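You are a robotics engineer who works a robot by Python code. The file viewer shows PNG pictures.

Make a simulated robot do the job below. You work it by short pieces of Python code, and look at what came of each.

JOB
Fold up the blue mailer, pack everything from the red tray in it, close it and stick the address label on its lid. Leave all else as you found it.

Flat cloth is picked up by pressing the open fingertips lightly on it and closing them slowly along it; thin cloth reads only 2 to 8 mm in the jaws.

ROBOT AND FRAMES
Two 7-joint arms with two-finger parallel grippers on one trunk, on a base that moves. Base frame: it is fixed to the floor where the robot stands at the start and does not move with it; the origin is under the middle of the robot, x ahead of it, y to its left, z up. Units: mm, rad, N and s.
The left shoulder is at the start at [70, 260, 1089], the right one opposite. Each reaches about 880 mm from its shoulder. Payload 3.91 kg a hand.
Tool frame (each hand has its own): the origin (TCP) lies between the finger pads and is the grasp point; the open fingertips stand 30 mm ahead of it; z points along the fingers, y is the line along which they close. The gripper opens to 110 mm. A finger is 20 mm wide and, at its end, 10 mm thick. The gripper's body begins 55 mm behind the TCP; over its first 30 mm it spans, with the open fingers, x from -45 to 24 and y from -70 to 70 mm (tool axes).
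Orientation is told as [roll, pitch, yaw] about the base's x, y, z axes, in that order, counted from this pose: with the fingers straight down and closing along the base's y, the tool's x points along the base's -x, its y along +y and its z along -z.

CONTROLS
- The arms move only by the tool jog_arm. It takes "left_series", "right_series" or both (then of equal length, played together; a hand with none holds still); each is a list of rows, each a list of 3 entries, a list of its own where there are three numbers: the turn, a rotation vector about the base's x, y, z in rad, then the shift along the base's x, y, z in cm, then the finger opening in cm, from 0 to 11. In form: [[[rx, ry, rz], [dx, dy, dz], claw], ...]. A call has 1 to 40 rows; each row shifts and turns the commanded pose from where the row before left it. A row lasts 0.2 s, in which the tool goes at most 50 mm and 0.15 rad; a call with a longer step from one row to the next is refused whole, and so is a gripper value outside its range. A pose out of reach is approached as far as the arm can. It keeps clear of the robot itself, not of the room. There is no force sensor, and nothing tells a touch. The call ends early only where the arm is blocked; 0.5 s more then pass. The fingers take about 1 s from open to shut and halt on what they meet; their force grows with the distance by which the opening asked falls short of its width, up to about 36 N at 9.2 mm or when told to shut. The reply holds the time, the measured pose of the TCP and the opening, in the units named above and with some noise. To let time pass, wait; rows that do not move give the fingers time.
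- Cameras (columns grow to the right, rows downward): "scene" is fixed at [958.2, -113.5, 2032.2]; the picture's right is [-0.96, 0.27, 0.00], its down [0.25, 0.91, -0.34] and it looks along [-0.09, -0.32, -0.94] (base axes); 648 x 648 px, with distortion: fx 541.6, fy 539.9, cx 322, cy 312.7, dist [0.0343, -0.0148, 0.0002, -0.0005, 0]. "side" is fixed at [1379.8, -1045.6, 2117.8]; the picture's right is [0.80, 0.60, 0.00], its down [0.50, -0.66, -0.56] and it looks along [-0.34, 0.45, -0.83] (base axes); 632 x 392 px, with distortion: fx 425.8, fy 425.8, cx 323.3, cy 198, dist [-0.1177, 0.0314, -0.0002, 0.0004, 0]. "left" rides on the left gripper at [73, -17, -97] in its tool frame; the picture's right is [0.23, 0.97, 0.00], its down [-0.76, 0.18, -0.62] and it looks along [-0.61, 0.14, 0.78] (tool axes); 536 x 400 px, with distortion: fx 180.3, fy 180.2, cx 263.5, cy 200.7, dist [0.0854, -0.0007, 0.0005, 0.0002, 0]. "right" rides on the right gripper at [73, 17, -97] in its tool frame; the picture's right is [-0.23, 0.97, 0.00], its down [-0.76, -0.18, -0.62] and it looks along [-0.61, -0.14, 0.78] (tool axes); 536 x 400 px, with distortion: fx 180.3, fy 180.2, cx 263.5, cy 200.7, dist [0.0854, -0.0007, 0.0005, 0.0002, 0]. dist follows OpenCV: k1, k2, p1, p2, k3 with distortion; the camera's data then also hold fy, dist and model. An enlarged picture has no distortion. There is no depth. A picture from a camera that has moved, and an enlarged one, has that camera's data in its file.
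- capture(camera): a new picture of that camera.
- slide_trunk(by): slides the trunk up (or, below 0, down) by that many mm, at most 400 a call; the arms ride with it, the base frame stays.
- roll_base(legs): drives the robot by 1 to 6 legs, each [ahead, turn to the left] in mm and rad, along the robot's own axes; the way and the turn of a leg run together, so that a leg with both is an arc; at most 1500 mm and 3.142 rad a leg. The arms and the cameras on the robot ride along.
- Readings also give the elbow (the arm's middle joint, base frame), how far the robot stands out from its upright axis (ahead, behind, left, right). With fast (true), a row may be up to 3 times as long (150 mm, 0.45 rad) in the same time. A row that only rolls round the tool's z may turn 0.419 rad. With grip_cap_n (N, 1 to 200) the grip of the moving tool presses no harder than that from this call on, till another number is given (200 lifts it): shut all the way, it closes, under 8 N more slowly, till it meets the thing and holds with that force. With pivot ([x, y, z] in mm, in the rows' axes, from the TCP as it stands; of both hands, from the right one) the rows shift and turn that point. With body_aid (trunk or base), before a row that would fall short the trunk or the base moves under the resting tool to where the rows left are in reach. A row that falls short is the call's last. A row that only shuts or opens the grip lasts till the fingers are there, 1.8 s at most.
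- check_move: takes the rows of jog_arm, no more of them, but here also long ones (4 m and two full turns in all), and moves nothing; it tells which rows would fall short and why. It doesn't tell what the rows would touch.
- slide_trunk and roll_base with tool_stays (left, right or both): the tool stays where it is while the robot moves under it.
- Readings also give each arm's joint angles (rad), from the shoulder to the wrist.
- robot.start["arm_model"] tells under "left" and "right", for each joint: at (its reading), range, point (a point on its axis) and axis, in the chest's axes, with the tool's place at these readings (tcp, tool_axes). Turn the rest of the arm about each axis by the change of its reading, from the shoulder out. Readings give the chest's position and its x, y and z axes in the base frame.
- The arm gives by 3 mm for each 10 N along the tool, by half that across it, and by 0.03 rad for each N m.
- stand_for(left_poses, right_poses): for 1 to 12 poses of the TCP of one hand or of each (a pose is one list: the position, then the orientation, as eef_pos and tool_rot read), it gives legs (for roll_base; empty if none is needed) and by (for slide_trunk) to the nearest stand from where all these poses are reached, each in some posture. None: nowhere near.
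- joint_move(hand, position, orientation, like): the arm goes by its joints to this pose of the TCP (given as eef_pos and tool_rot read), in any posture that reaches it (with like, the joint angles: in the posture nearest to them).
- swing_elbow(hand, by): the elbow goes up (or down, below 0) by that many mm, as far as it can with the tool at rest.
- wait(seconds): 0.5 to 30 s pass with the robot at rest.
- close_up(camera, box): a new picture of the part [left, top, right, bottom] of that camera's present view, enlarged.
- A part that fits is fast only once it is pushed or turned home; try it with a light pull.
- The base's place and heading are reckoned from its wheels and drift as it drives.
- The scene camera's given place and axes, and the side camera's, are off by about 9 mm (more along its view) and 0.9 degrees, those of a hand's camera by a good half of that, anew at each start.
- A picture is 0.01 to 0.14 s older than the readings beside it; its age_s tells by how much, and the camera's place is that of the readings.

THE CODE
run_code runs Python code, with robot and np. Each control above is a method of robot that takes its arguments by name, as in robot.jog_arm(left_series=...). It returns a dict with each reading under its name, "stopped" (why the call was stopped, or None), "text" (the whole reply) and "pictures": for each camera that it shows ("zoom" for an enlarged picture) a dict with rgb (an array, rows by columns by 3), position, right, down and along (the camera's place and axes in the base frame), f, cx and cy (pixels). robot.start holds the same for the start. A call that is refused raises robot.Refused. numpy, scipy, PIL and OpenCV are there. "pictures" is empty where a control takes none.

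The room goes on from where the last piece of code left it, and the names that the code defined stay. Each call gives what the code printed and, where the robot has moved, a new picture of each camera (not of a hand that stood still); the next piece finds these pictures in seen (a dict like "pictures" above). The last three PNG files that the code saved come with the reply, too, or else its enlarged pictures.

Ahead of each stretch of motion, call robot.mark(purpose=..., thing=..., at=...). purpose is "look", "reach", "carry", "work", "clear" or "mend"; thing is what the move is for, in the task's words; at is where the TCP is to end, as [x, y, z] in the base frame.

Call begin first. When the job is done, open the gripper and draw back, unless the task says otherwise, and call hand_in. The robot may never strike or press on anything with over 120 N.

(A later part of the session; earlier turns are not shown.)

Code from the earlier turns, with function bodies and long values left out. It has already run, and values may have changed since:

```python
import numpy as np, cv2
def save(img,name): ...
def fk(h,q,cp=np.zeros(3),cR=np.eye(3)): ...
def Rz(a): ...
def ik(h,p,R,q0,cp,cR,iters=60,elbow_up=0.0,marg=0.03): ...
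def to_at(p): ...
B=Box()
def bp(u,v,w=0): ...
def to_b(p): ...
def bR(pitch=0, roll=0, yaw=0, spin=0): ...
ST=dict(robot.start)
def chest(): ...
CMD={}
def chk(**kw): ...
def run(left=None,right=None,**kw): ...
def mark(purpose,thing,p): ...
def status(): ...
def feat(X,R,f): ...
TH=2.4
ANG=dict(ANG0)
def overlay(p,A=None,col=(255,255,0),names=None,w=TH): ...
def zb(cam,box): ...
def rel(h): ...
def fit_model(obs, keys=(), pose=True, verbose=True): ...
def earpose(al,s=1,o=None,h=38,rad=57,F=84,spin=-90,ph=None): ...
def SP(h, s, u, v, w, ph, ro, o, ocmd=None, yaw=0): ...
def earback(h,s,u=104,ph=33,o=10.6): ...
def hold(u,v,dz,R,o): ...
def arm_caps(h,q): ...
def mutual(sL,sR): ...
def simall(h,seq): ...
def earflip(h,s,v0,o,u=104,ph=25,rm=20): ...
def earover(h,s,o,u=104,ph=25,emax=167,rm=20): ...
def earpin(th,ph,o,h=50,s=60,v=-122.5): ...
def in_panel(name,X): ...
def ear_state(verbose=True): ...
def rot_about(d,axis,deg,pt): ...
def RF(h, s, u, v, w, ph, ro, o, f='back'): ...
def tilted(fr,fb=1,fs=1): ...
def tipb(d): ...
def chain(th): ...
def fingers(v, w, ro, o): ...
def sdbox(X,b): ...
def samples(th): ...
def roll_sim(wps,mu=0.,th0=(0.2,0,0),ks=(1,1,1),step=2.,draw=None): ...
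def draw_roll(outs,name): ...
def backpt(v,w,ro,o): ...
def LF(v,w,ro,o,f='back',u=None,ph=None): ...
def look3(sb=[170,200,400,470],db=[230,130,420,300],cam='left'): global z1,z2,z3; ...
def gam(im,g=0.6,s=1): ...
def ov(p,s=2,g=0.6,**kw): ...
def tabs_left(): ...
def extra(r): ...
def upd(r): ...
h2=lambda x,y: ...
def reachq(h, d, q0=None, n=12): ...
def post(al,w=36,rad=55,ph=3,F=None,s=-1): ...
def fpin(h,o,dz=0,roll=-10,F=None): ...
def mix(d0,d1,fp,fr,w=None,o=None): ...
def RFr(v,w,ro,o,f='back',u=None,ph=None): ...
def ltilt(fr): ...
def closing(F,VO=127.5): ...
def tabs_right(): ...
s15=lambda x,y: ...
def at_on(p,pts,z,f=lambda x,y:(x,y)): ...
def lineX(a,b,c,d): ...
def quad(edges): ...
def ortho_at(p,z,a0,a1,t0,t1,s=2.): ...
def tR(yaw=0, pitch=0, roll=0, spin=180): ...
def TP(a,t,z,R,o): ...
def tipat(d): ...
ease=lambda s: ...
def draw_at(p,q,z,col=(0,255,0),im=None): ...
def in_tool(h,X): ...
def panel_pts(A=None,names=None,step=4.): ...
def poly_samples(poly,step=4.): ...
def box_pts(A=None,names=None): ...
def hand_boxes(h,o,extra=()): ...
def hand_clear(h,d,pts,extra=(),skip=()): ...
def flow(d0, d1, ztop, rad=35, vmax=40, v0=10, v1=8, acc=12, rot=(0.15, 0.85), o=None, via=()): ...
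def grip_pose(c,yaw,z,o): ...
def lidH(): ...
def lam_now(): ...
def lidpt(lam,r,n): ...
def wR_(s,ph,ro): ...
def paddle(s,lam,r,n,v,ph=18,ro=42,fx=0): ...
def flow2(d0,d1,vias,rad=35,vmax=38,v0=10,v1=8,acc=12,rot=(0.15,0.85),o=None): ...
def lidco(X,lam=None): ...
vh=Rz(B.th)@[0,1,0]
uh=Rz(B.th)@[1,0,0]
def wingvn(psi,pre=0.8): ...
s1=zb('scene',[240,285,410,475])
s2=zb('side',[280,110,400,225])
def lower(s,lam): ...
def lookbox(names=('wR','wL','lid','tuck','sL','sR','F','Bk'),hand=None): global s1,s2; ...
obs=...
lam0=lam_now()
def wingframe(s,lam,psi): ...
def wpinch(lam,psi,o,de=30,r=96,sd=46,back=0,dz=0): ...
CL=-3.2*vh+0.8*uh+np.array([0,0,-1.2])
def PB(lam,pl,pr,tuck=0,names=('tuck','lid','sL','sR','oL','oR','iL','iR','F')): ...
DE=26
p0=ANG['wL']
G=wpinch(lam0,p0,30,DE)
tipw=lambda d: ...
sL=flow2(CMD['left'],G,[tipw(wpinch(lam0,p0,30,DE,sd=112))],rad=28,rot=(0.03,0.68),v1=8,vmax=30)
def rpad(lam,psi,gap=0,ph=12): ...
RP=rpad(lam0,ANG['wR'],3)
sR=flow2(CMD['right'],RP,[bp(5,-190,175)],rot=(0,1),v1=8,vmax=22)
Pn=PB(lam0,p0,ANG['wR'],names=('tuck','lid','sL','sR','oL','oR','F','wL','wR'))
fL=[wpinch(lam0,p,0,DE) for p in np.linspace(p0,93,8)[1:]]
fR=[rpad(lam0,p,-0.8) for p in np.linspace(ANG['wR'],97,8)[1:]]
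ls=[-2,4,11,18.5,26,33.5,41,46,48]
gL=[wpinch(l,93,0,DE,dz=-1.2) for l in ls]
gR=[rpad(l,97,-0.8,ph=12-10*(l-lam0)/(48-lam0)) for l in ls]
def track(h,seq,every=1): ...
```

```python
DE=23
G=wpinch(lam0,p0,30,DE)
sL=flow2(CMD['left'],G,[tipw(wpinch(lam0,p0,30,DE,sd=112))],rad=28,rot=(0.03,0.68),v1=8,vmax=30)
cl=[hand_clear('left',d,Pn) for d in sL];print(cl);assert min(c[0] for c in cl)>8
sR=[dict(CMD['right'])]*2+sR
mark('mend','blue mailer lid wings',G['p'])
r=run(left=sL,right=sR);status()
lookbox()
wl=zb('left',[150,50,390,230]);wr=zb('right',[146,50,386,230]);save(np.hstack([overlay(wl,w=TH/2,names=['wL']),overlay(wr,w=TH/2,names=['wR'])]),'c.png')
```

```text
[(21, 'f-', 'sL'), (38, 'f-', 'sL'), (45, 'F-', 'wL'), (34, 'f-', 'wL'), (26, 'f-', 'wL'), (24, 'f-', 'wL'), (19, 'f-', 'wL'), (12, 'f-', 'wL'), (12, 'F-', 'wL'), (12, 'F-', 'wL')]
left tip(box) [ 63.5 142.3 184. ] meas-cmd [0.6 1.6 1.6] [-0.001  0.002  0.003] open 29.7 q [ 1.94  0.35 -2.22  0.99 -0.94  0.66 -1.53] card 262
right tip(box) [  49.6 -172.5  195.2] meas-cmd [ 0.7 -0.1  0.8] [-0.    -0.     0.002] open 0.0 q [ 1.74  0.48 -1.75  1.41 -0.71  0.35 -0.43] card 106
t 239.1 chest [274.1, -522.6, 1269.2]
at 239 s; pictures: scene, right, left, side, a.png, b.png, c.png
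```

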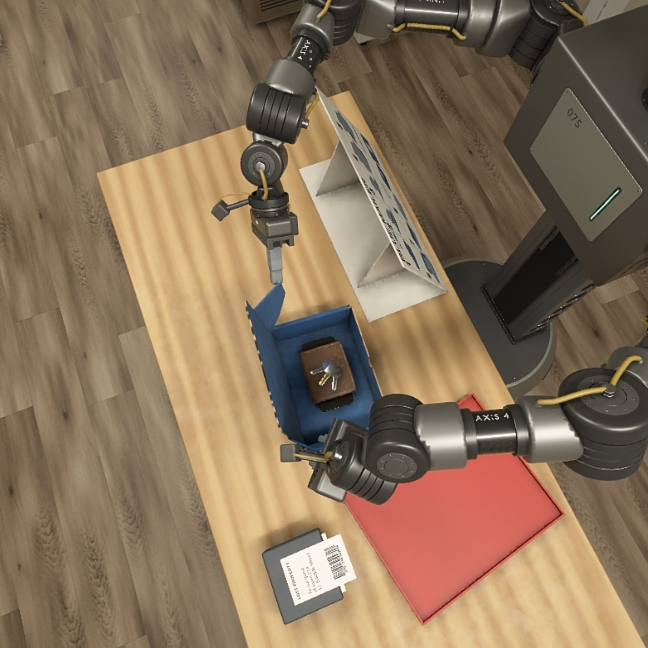

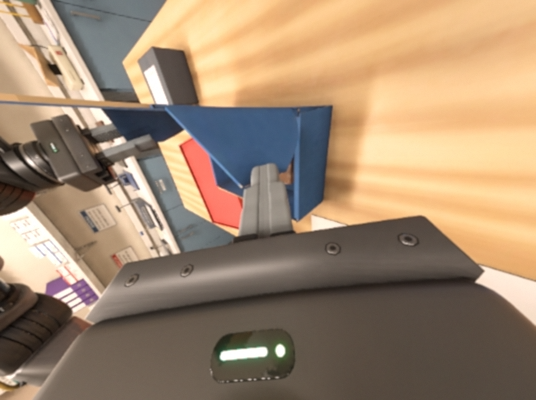

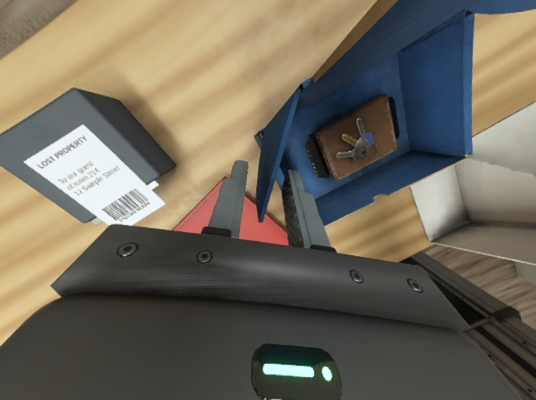

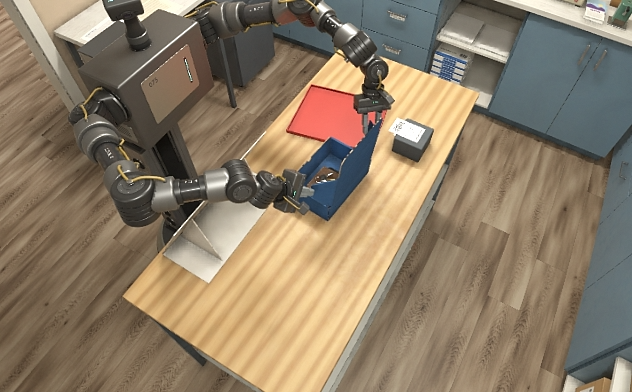

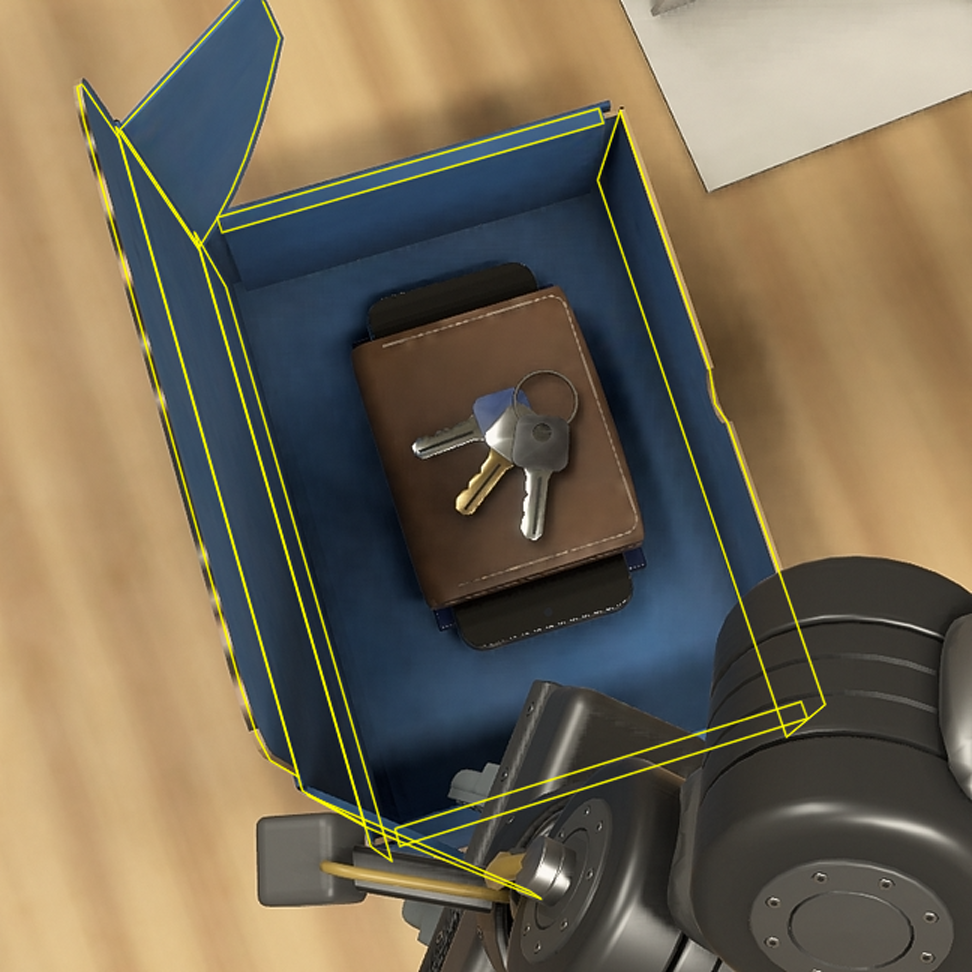

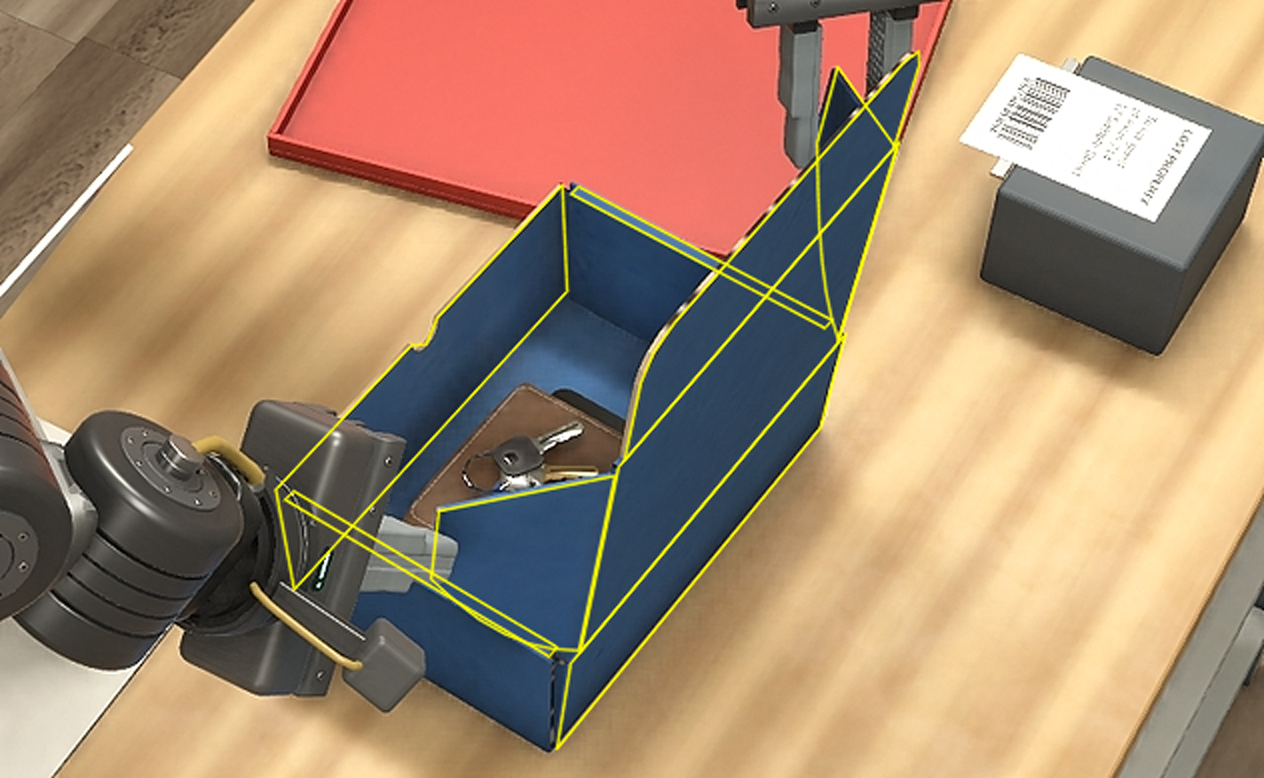

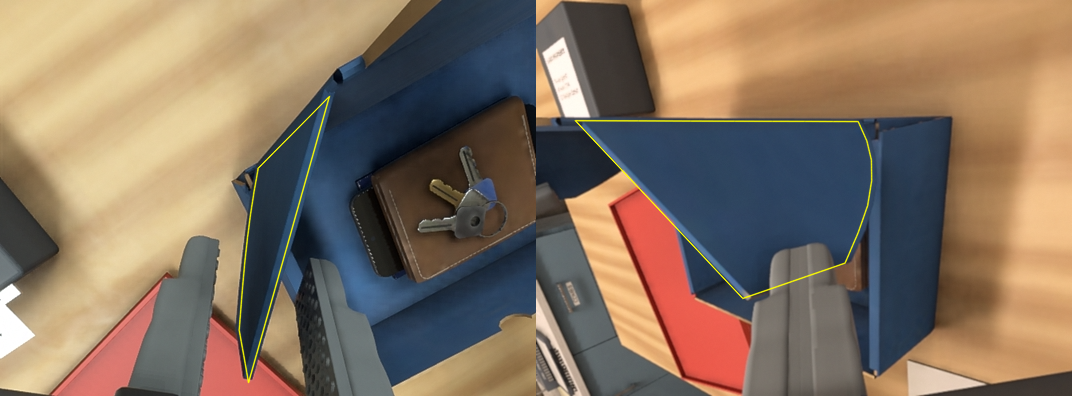

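```python
fL=[wpinch(lam0,p,0,DE) for p in np.linspace(p0,93,8)[1:]];fR=[rpad(lam0,p,-0.8) for p in np.linspace(ANG['wR'],97,8)[1:]]
ls=[-2,4,11,18,25,31]
rph=lambda l:12-10*(l-lam0)/(48-lam0)
gL=[wpinch(l,93,0,DE,dz=-1.2) for l in ls];gR=[rpad(l,97,-0.8,ph=rph(l)) for l in ls]
mark('work','blue mailer lid wings',fL[-1]['p'])
r=run(left=[dict(G,o=0.)]*2+fL,right=[dict(CMD['right'])]*2+fR);status()
ANG.update(wL=93,wR=97);lookbox()
```

```text
left tip(box) [ 52.2 114.  184.7] meas-cmd [-0.4  5.   1.3] [0.001 0.    0.005] open 2.2 q [ 1.94  0.31 -2.03  1.2  -1.17  0.22 -0.7 ] card 208
right tip(box) [  38.5 -118.   195.6] meas-cmd [ 0.9 -2.5 -0. ] [0.001 0.001 0.003] open 0.0 q [ 1.73  0.38 -1.75  1.39 -0.7   0.29 -0.35] card 104
t 241.8 chest [274.6, -522.9, 1269.0]
at 242 s; pictures: scene, right, left, side, a.png, b.png
```

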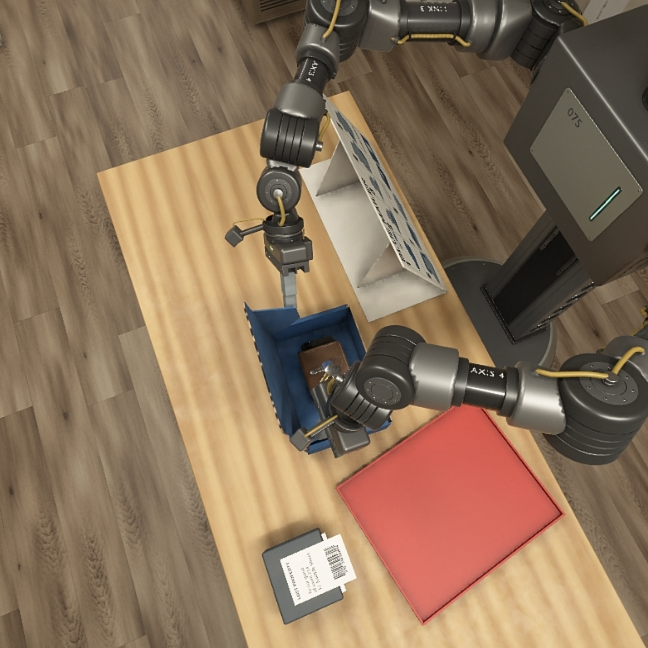

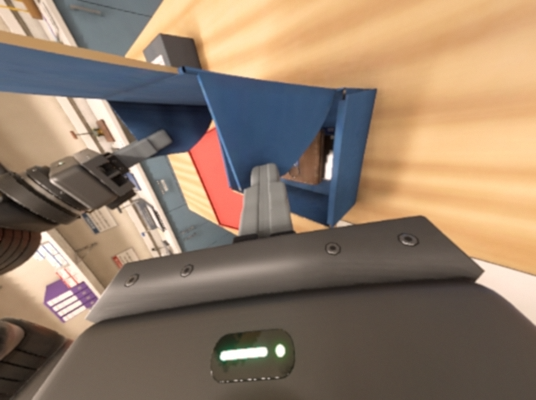

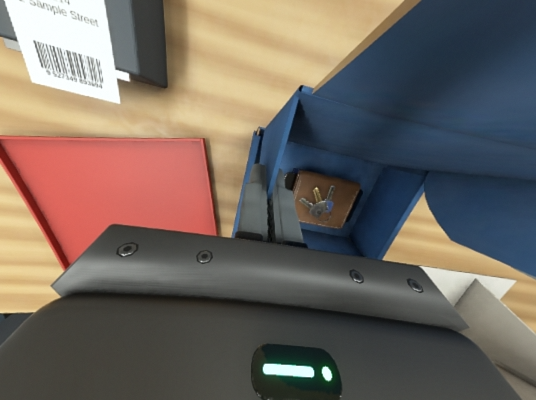

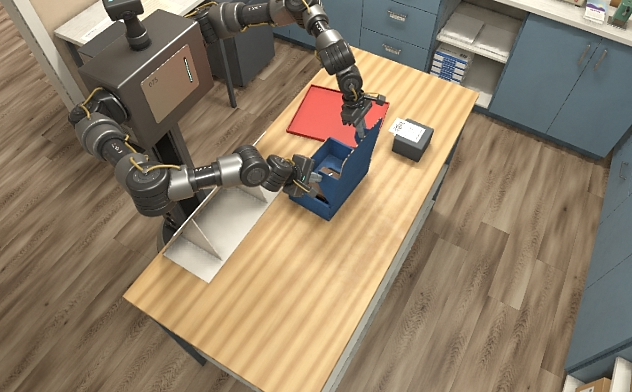

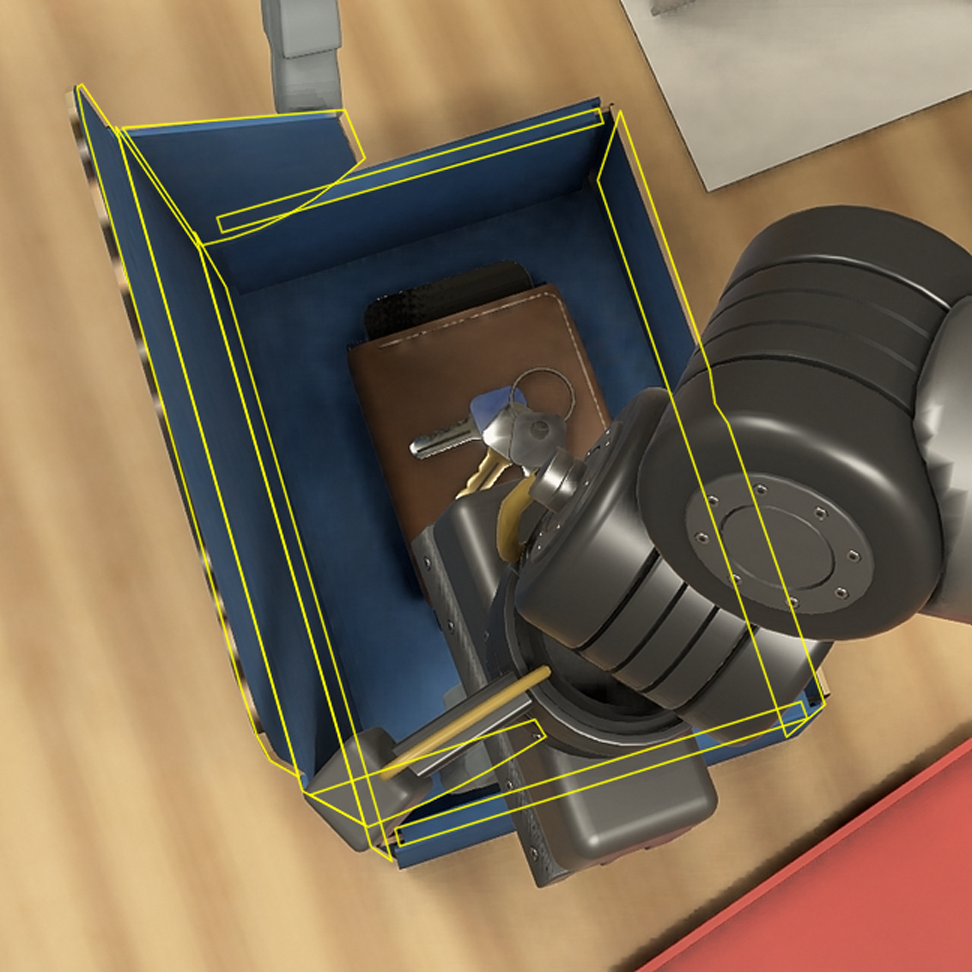

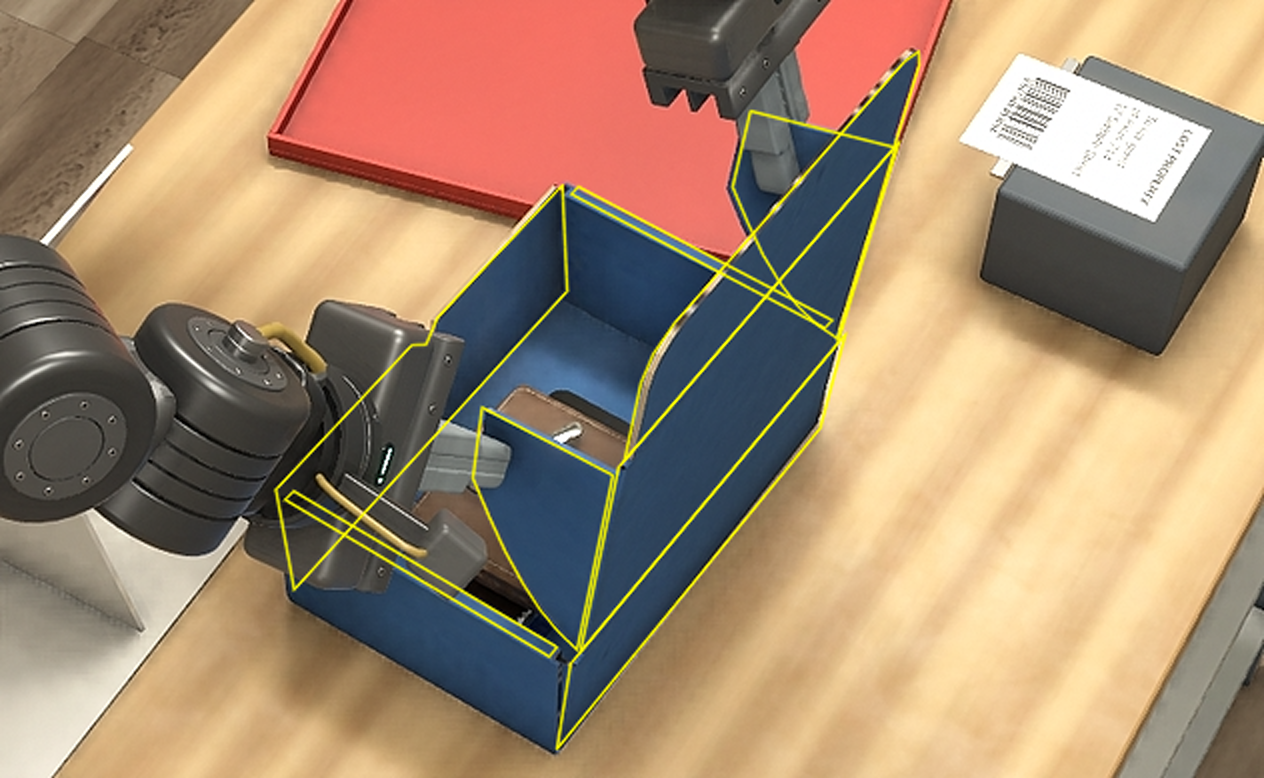

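```python
obs=[(s1,'oR',-82.6,-208.5,0,s15(597,98)),(s1,'F',-164,-122.5,TH/2,s15(611,109)),(s1,'oL',82.6,126,0,s15(401,867)),(s1,'F',-164,122.5,TH/2,s15(828,697)),(s1,'wR',317,-114.5,TH/2,s15(118,132)),(s1,'wR',291,-188,TH/2,s15(342,113)),
 (s2,'oR',-82.6,-126,0,h2(290,596)),(s2,'oR',82.6,-126,0,h2(558,752)),(s2,'Bk',81,122.5,0,h2(817,429)),(s2,'F',-164,122.5,TH/2,h2(556,186)),(s2,'wR',291,-188,TH/2,h2(485,411)),(s2,'wL',291,188,TH/2,h2(746,112))]
fit_model(obs,['lid','wL','wR'])
vh=Rz(B.th)@[0,1,0];uh=Rz(B.th)@[1,0,0];lam1=lam_now();print(lam1)
H=lidH();Lg=dict(CMD['left'])
def lowL(l):
    d=rot_about(Lg,(0,-1,0),l-lam1,bp(H[0],0,H[1]));d['p']=d['p']+[0,0,-1.5*min(1,(l-lam1)/10)];return d
ls=[-2,4,11,18,25,31]
gL=[lowL(l) for l in ls];gR=[rpad(l,98,-1.2,ph=rph(l)) for l in ls]
print(tipb(CMD['right']),tipb(rpad(lam1,98,-1.2,ph=rph(lam1))),tipb(gL[-1]))
mark('work','blue mailer lid',gL[-1]['p'])
r=run(left=gL,right=gR);status()
ANG.update(lid=31+90-ANG['Bk']);lookbox()
wl=zb('left',[150,50,390,230]);wr=zb('right',[146,50,386,230]);save(np.hstack([gam(wl['rgb'],.8),gam(wr['rgb'],.8)]),'c.png')
```

```text
box [ 834.9 -436.7  900.2] 3.95 {'lid': -1.4, 'wL': 92.9, 'wR': 96.6} res [1.4 0.8 1.5 1.  0.8 0.9 1.6 1.9 2.  0.9 1.1 0.9]
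-5.86124456667045
[  36.  -115.1  195.6] [  37.9 -114.1  195.6] [  1.7 108.9 142.3]
left tip(box) [  2.1 111.  144.6] meas-cmd [0.2 2.  2.2] [-0.002 -0.003  0.005] open 2.2 q [ 1.82  0.63 -2.06  2.02 -0.82 -0.86 -0.42] card 149
right tip(box) [ -23.6 -115.9  142.2] meas-cmd [-0.4 -1.7  1. ] [-0.002 -0.003 -0.007] open 0.0 q [ 1.64  0.43 -1.73  1.57 -0.7   0.21 -0.27] card 67
t 243.5 chest [273.2, -523.5, 1266.7]
at 244 s; pictures: scene, right, left, side, a.png, b.png, c.png
```

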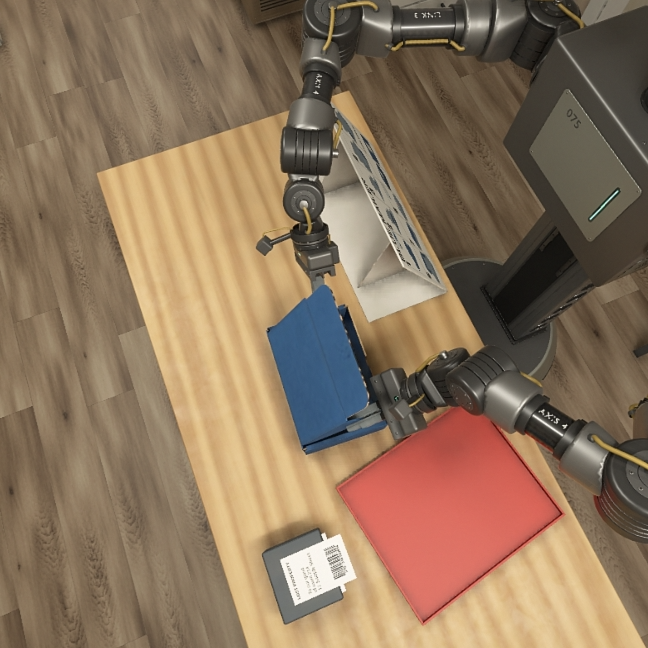

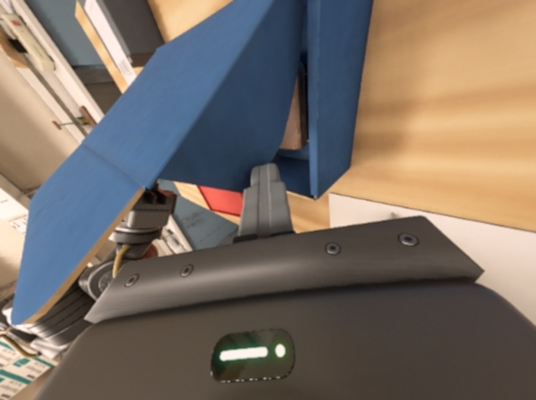

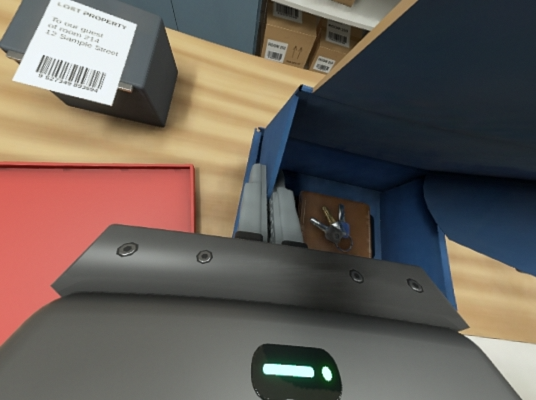

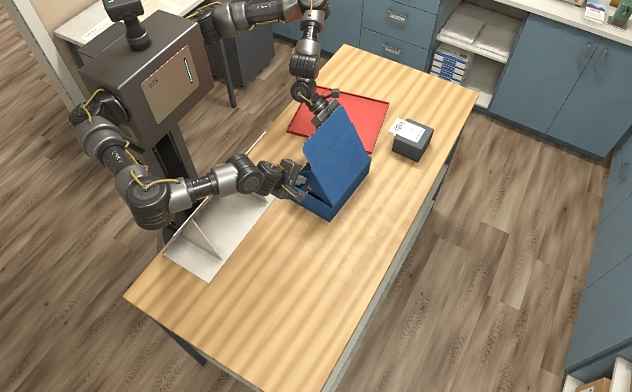

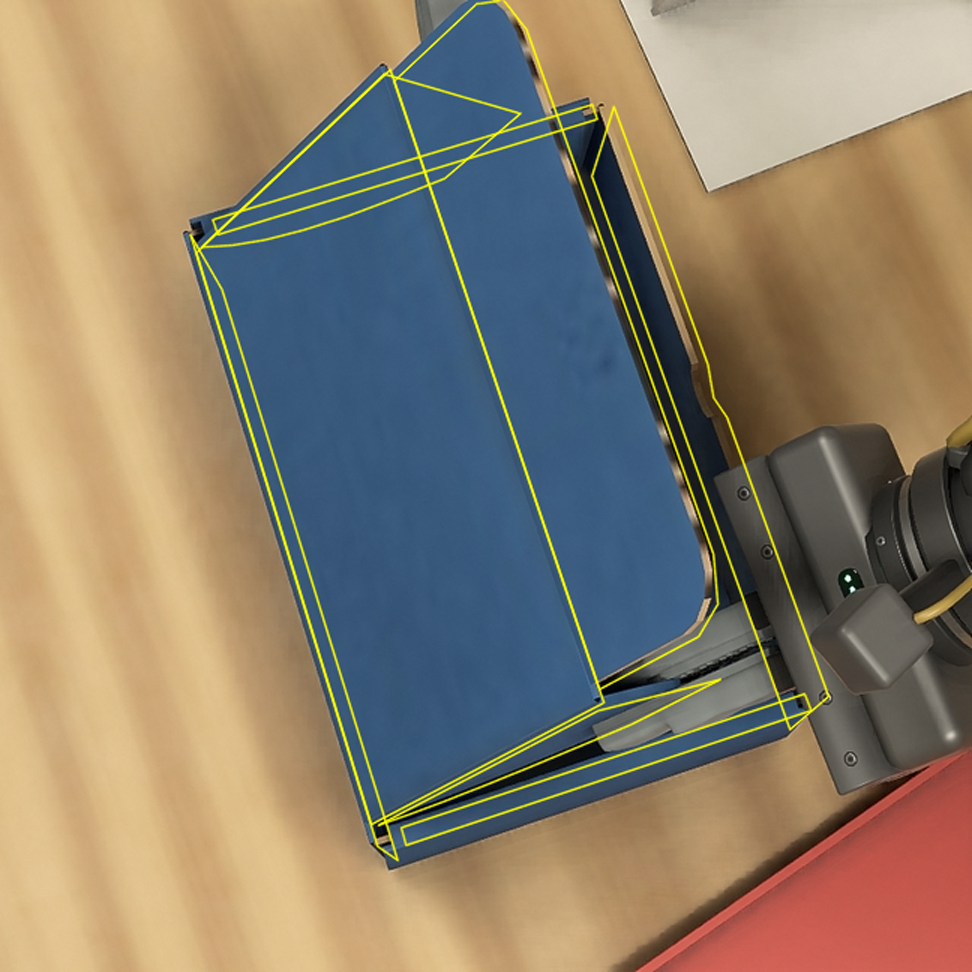

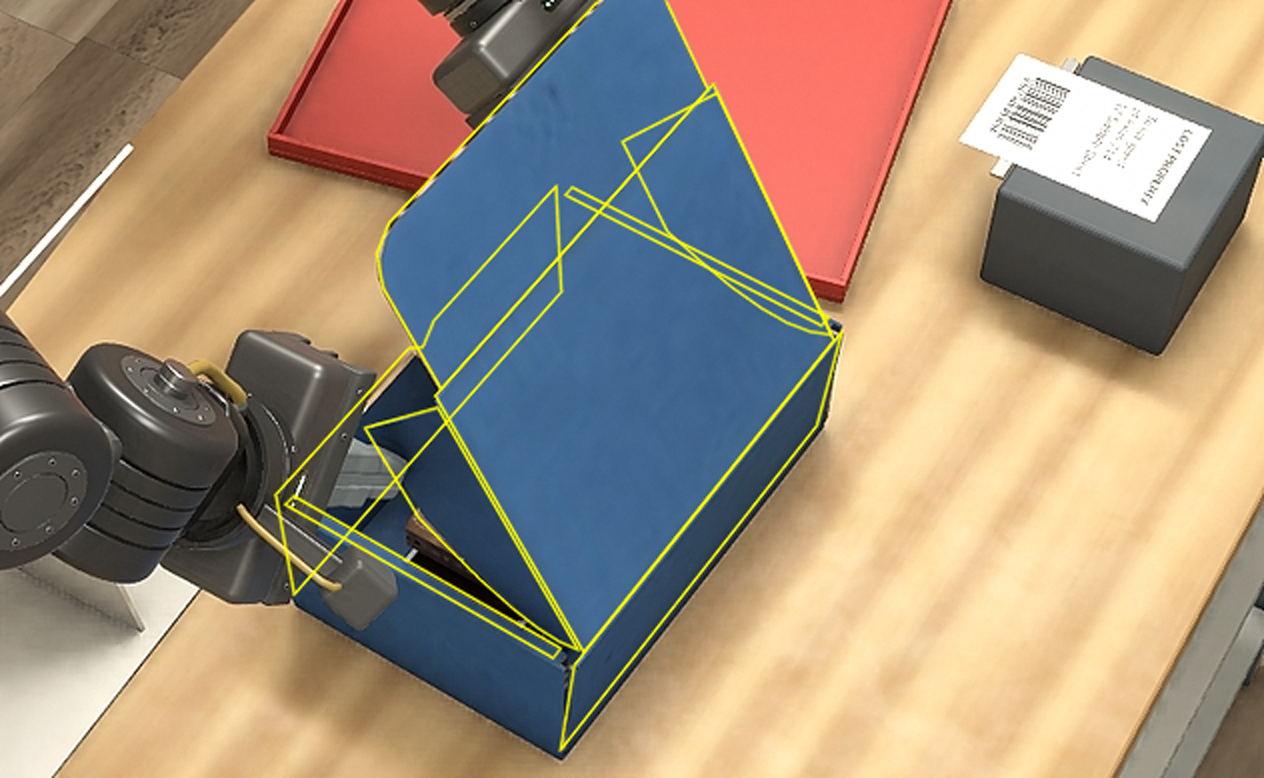

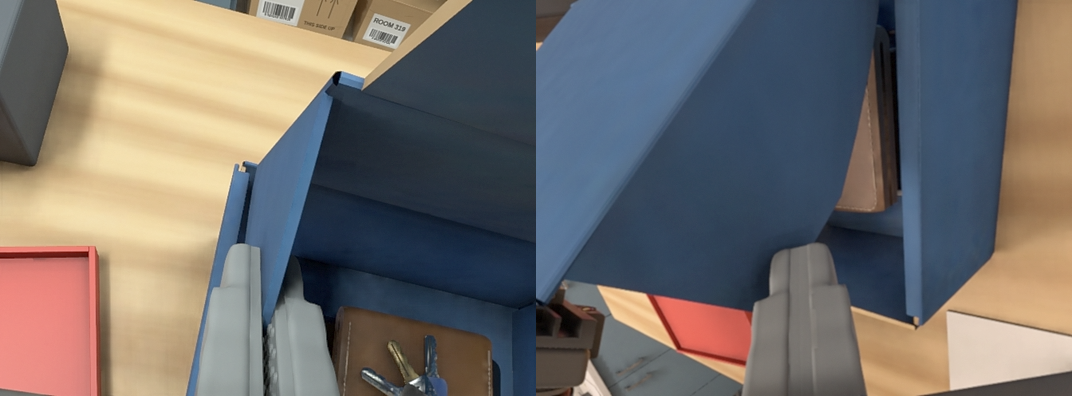

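```python
obs=[(s1,'oR',-82.6,-208.5,0,s15(587,98)),(s1,'F',-164,-122.5,TH/2,s15(601,109)),(s1,'oL',82.6,126,0,s15(389,868)),(s1,'oR',82.6,-208.5,0,s15(190,220)),(s1,'lid',323,-114.5,0,s15(384,66)),(s1,'lid',323,114.5,0,s15(601,702)),
 (s2,'oR',82.6,-126,0,h2(562,756)),(s2,'Bk',81,122.5,0,h2(826,426)),(s2,'lid',323,114.5,0,h2(716,88)),(s2,'lid',323,-114.5,0,h2(440,398))]
fit_model(obs,['lid'])
vh=Rz(B.th)@[0,1,0];uh=Rz(B.th)@[1,0,0];lam1=lam_now();print(lam1)
H=lidH();Lg=dict(CMD['left'])
def lowL(l): return rot_about(Lg,(0,-1,0),l-lam1,bp(H[0],0,H[1]))
ls=[34,38,42,45,47]
gL=[lowL(l) for l in ls];gR=[rpad(l,98,-1.2,ph=rph(l)) for l in ls]
track('left',gL);print(simall('right',gR));chk(left=gL)
print([hand_clear('left',d,PB(l,93,97)) for l,d in zip(ls,gL)],[hand_clear('right',d,PB(l,93,97)) for l,d in zip(ls,gR)])
```

```text
box [ 838.7 -437.6  900.2] 4.05 {'lid': 36.4} res [1.6 0.4 1.7 1.1 1.5 1.  2.1 2.7 0.6 1.3]
31.86203704954697
0 [ 1.8   0.64 -2.07  2.04 -0.78 -0.92 -0.46] elbow [ 574.  -88. 1324.] wrist [ 660. -318. 1162.] 0.0
1 [ 1.75  0.66 -2.09  2.07 -0.64 -1.04 -0.57] elbow [ 571.  -79. 1307.] wrist [ 649. -317. 1142.] 0.0
2 [ 1.7   0.69 -2.16  2.09 -0.34 -1.14 -0.81] elbow [ 566.  -70. 1291.] wrist [ 638. -316. 1122.] 0.0
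3 [ 1.7   0.68 -2.3   2.09  0.06 -1.19 -1.08] elbow [ 567.  -71. 1286.] wrist [ 632. -316. 1106.] 0.0
4 [ 1.72  0.63 -2.46  2.08  0.4  -1.22 -1.27] elbow [ 576.  -84. 1289.] wrist [ 628. -315. 1096.] 0.0
([63, 56, 50, 45, 42], 0, array([ 1.58,  0.42, -1.75,  1.54, -0.67,  0.23, -0.28]))
left 5 rows; sim (np.float64(0.0), 148, array([ 1.72,  0.63, -2.46,  2.08,  0.4 , -1.22, -1.27])) | every row is in reach
[(15, 'cam', 'tuck'), (15, 'cam', 'tuck'), (15, 'cam', 'tuck'), (15, 'cam', 'tuck'), (15, 'cam', 'tuck')] [(14, 'body', 'tuck'), (14, 'body', 'tuck'), (14, 'body', 'tuck'), (14, 'body', 'tuck'), (14, 'body', 'tuck')]
at 244 s; pictures: scene, side
```

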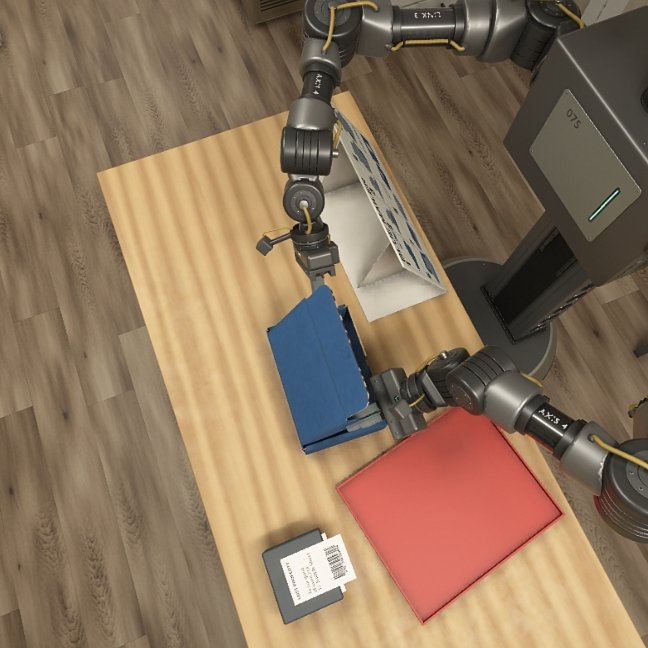

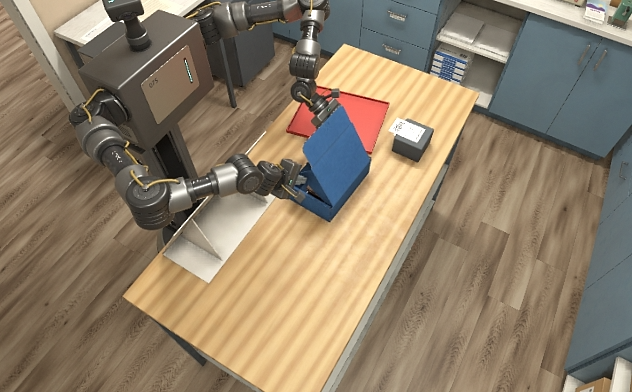

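```python
ls=[34,37.5,41,43.5,45]
gL=[lowL(l) for l in ls];gR=[rpad(l,98,-1.2,ph=rph(l)) for l in ls]
def rland(u,v,w,ro=43): 
    R=wR_(-1,0,ro);return dict(p=feat(bp(u,-v,w),R,(0,10,30)),R=R,o=0.)
print(to_b(gR[-1]['p']+gR[-1]['R']@[0,10,30]))
gR+=[rland(-43,121.3,95),rland(-49,121.3,85.5),rland(-49,121.3,80)]
print(simall('right',gR))
r=run(left=gL,right=gR);status()
ANG.update(lid=45+90-ANG['Bk'],wR=89);lookbox()
wl=zb('left',[150,50,390,230]);wr=zb('right',[166,80,366,230]);save(np.hstack([gam(wl['rgb'],.8),gam(wr['rgb'],.8)]),'c.png')
```

```text
[ -35.443 -121.455  105.618]
([63, 57, 52, 48, 45, 38, 30, 26], 0, array([ 1.54,  0.42, -1.75,  1.55, -0.66,  0.23, -0.28]))
left tip(box) [-12.7 111.4 121.7] meas-cmd [-0.1  2.   1.1] [ 0.002 -0.004 -0.006] open 2.2 q [ 1.65  0.71 -2.26  2.09  0.13 -1.19 -1.2 ] card 151
right tip(box) [ -50.  -114.9   90.4] meas-cmd [-1.  -1.1  3.5] [ 0.005 -0.001 -0.001] open 0.0 q [ 1.55  0.43 -1.77  1.56 -0.64  0.23 -0.27] card 29
t 245.4 chest [272.9, -523.4, 1269.9]
at 245 s; pictures: scene, right, left, side, a.png, b.png, c.png
```

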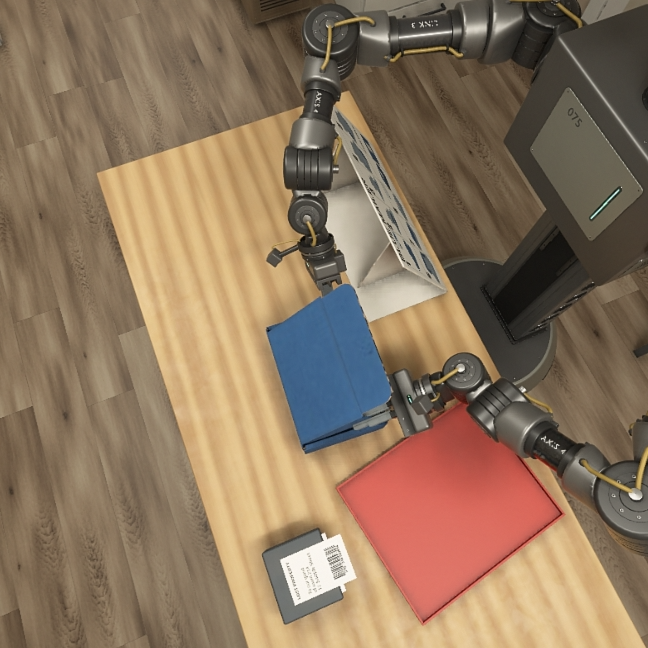

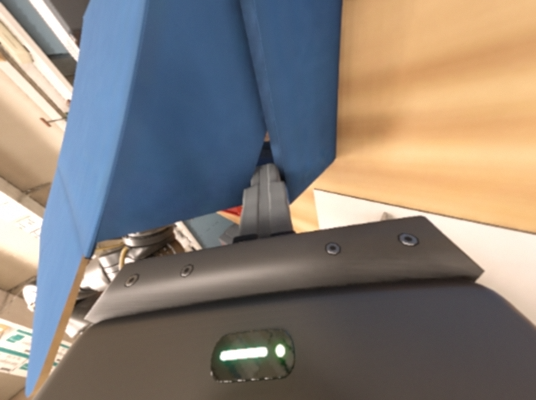

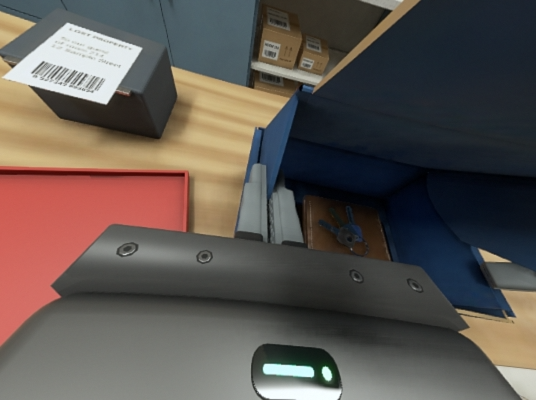

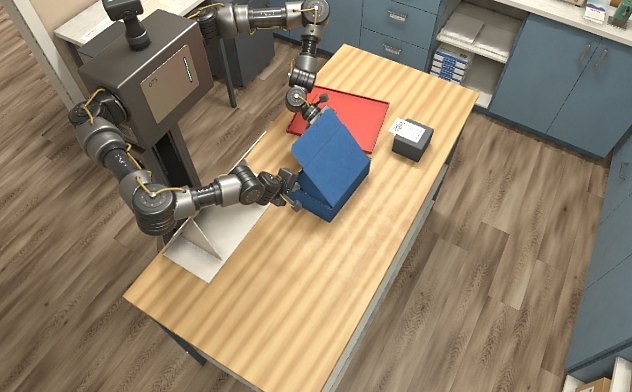

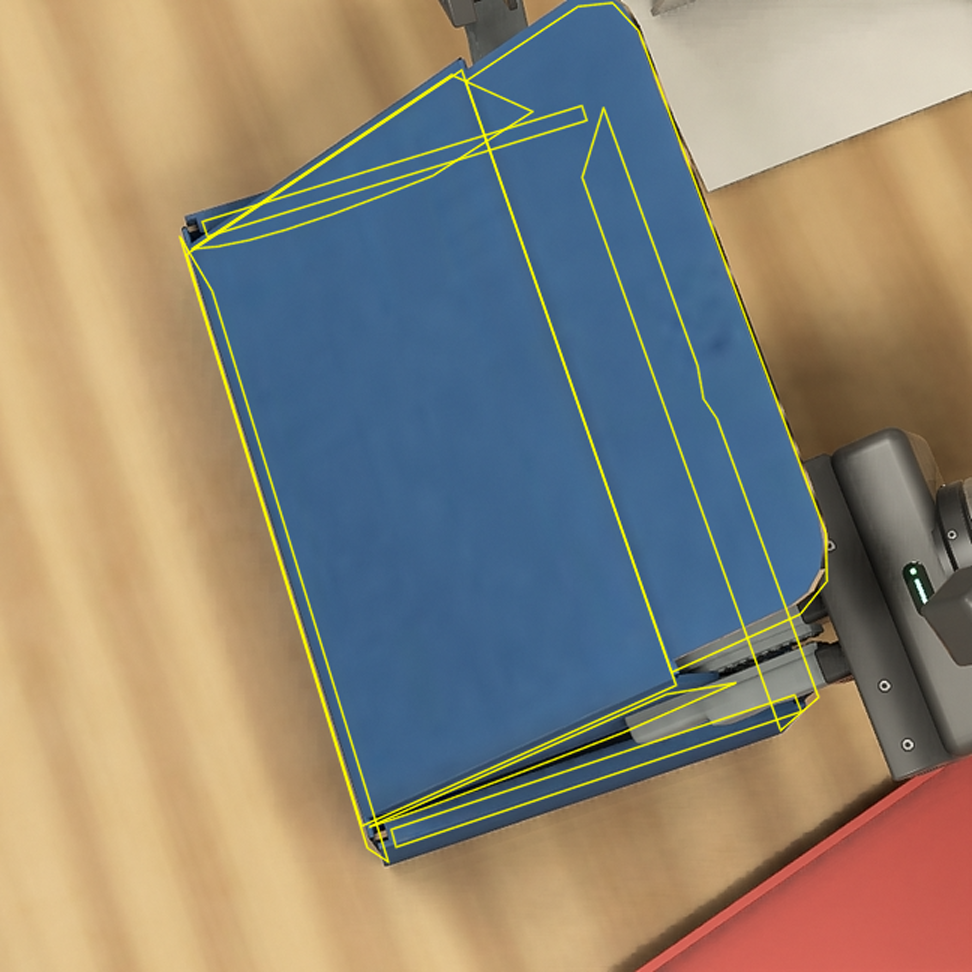

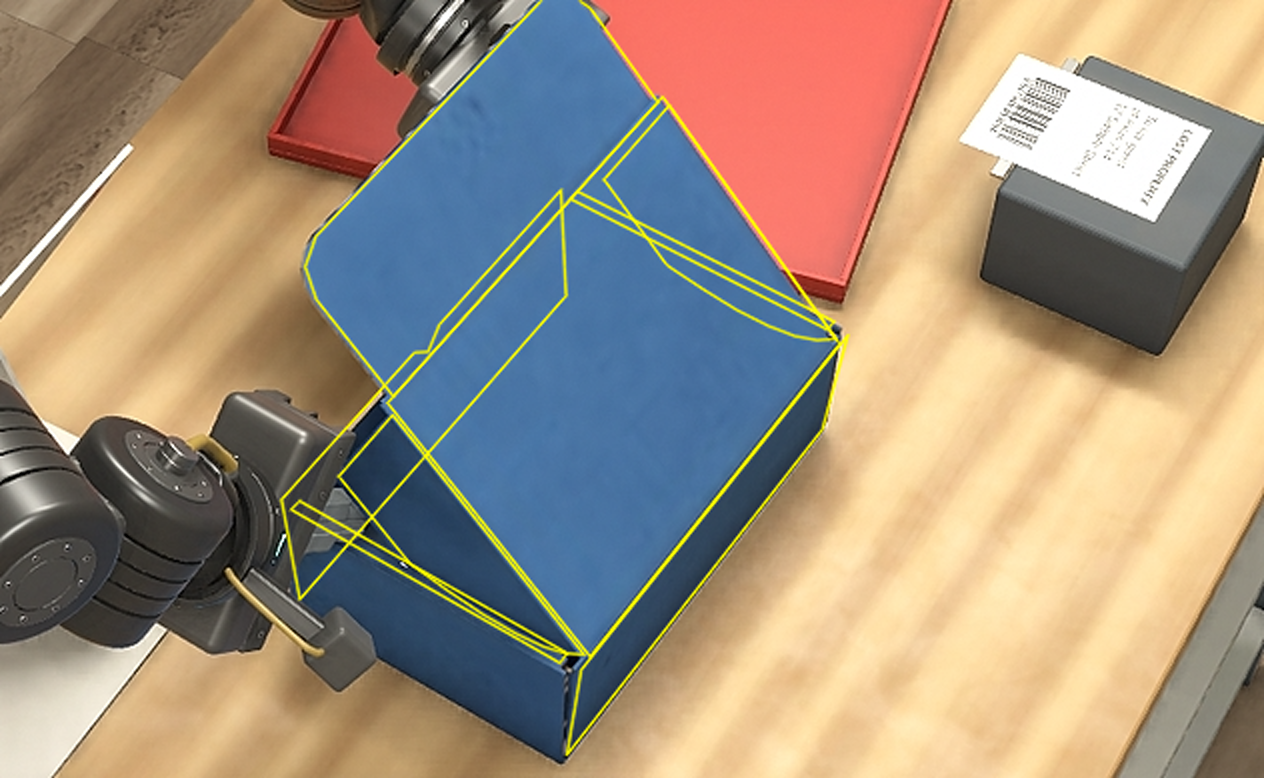

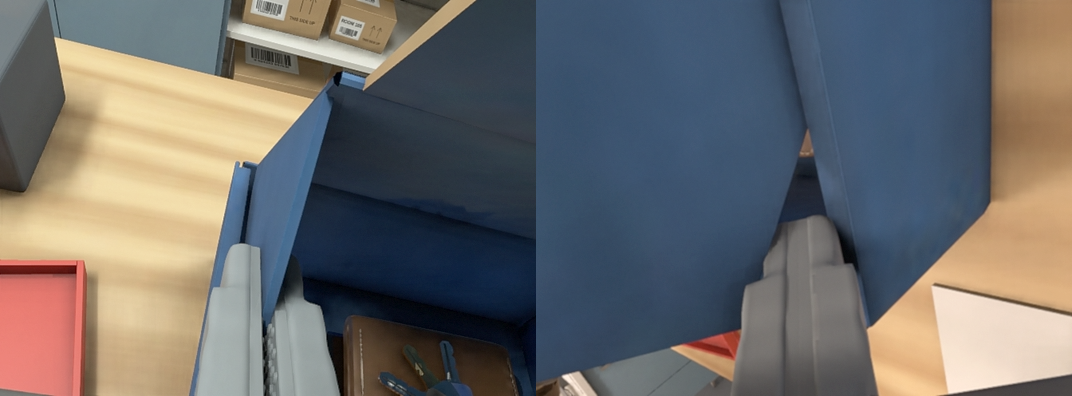

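```python
obs=[(s1,'oL',82.6,126,0,s15(386,864)),(s1,'oL',-82.6,126,0,s15(782,731)),(s1,'oR',82.6,-208.5,0,s15(185,217)),(s1,'lid',323,-114.5,0,s15(461,60)),(s1,'lid',323,114.5,0,s15(674,675)),
 (s2,'oR',82.6,-126,0,h2(565,761)),(s2,'Bk',81,122.5,0,h2(826,428)),(s2,'lid',323,114.5,0,h2(660,98)),(s2,'lid',323,-114.5,0,h2(383,400))]
fit_model(obs,['lid']);vh=Rz(B.th)@[0,1,0];uh=Rz(B.th)@[1,0,0];lam1=lam_now();print(lam1)
VT=12
def tuckpose(lam,tau,d=58,gap=0,ph=15,o=84):
    K=lidpt(lam,158.5,0);a=np.radians(lam+tau);et=np.array([-np.sin(a),np.cos(a)]);no=np.array([np.cos(a),np.sin(a)])
    p=np.radians(ph);back=-10*np.array([np.cos(p),np.sin(p)]);lift=max(0,-(back@no))
    X=K+d*et+no*(1.4+lift+gap);R=bR(pitch=ph,spin=-90)
    return dict(p=feat(bp(X[0],VT,X[1]),R,(0,-o/2,30))+CL,R=R,o=float(o))
Lo=dict(CMD['left'],o=22.);Tp=tuckpose(lam1,0,gap=22)
t0=tipw(Lo);sL=[Lo]+flow2(Lo,Tp,[t0-Lo['R'][:,2]*62,bp(-82,165,215),bp(-70,130,300)],rot=(0.14,0.97),rad=40,vmax=34,o=lambda s:22 if s<0.4 else 84)
Pn=PB(lam1,89,89,names=('tuck','lid','sL','oL','iL','F','wL'))
print([hand_clear('left',d,Pn) for d in sL]);track('left',sL,2);print(simall('left',sL)[0],mutual(sL,[]));chk(left=sL)
taus=[6,18,31,44,57,70,82,93,101,105]
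tL=[tuckpose(lam1+1,t) for t in taus]
print([hand_clear('left',d,PB(lam1+1,89,89,t,names=('tuck','lid','F')),skip=[('f-','tuck')]) for d,t in zip(tL,taus)]);print(simall('left',sL+tL)[0][-10:],mutual(sL+tL,[])[-10:])
```

```text
box [ 839.1 -439.7  900.2] 4.17 {'lid': 49.9} res [1.6 1.4 1.4 2.  1.3 2.1 3.4 0.8 3.1]
45.382244843714204
[(5, 'F-', 'wL'), (5, 'f-', 'wL'), (9, 'f-', 'wL'), (27, 'f+', 'wL'), (35, 'f+', 'tuck'), (27, 'F+', 'tuck'), (26, 'F+', 'tuck'), (9, 'f+', 'tuck'), (29, 'f+', 'tuck'), (50, 'f+', 'tuck'), (43, 'f-', 'tuck'), (28, 'f-', 'tuck'), (16, 'f-', 'tuck'), (11, 'f-', 'tuck'), (13, 'f-', 'tuck'), (19, 'f-', 'tuck'), (22, 'f-', 'tuck')]
0 [ 1.64  0.71 -2.24  2.08  0.1  -1.19 -1.17] elbow [ 562.  -63. 1273.] wrist [ 632. -316. 1106.] 0.0
2 [ 1.69  0.75 -2.33  2.24  0.27 -1.29 -1.31] elbow [ 551.  -51. 1285.] wrist [ 591. -312. 1125.] 0.1
4 [ 1.24  0.78 -1.8   2.34  1.3  -1.59 -2.51] elbow [ 532.  -49. 1169.] wrist [ 582. -309. 1182.] 0.0
6 [ 1.34  0.76 -1.67  2.33  1.39 -1.93 -2.48] elbow [ 545.  -53. 1201.] wrist [ 596. -303. 1247.] 0.0
8 [ 1.44  0.75 -1.73  2.32  1.44 -1.98 -2.26] elbow [ 554.  -57. 1226.] wrist [ 599. -306. 1265.] 45.8
10 [ 0.74  0.18 -0.3   2.06  0.15 -1.98 -2.08] elbow [ 536. -234. 1015.] wrist [ 673. -326. 1278.] 101.2
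12 [ 0.82  0.07 -0.32  1.85  0.15 -1.98 -1.84] elbow [ 559. -276. 1034.] wrist [ 723. -362. 1284.] 116.8
14 [ 0.93 -0.07 -0.28  1.6   0.15 -1.98 -1.62] elbow [ 582. -327. 1069.] wrist [ 776. -400. 1301.] 115.1
16 [ 1.04 -0.17 -0.23  1.38  0.15 -1.98 -1.49] elbow [ 599. -363. 1110.] wrist [ 815. -432. 1322.] 103.0
[150, 142, 133, 131, 136, 144, 152, 158, 159, 159, 169, 160, 137, 128, 111, 96, 89] [160, 167, 183, 194, 204, 217, 229, 235, 237, 236, 216, 194, 173, 155, 144, 138, 132]
left 17 rows; sim (np.float64(117.6), 89, array([ 1.04, -0.17, -0.23,  1.38,  0.15, -1.98, -1.49])) | left hand would fall short: row 8, 9, 10, 11, 12, 13, 14, 15, 16 (row 8: joint 6 at its end (1 is at the shoulder); short by 15.0 mm and 0.07 rad; another posture of the arm reaches the last pose; with body_aid the robot looks for a place from which the rows are in reach)
[(11, 'F-', 'tuck'), (14, 'F-', 'tuck'), (17, 'F-', 'tuck'), (19, 'F-', 'tuck'), (21, 'F-', 'tuck'), (16, 'f+', 'lid'), (13, 'f+', 'lid'), (12, 'f+', 'lid'), (13, 'f+', 'lid'), (14, 'f+', 'lid')]
[85, 80, 85, 74, 84, 73, 85, 76, 88, 79] [109, 97, 89, 85, 82, 81, 81, 81, 82, 83]
at 245 s; pictures: scene, side
```

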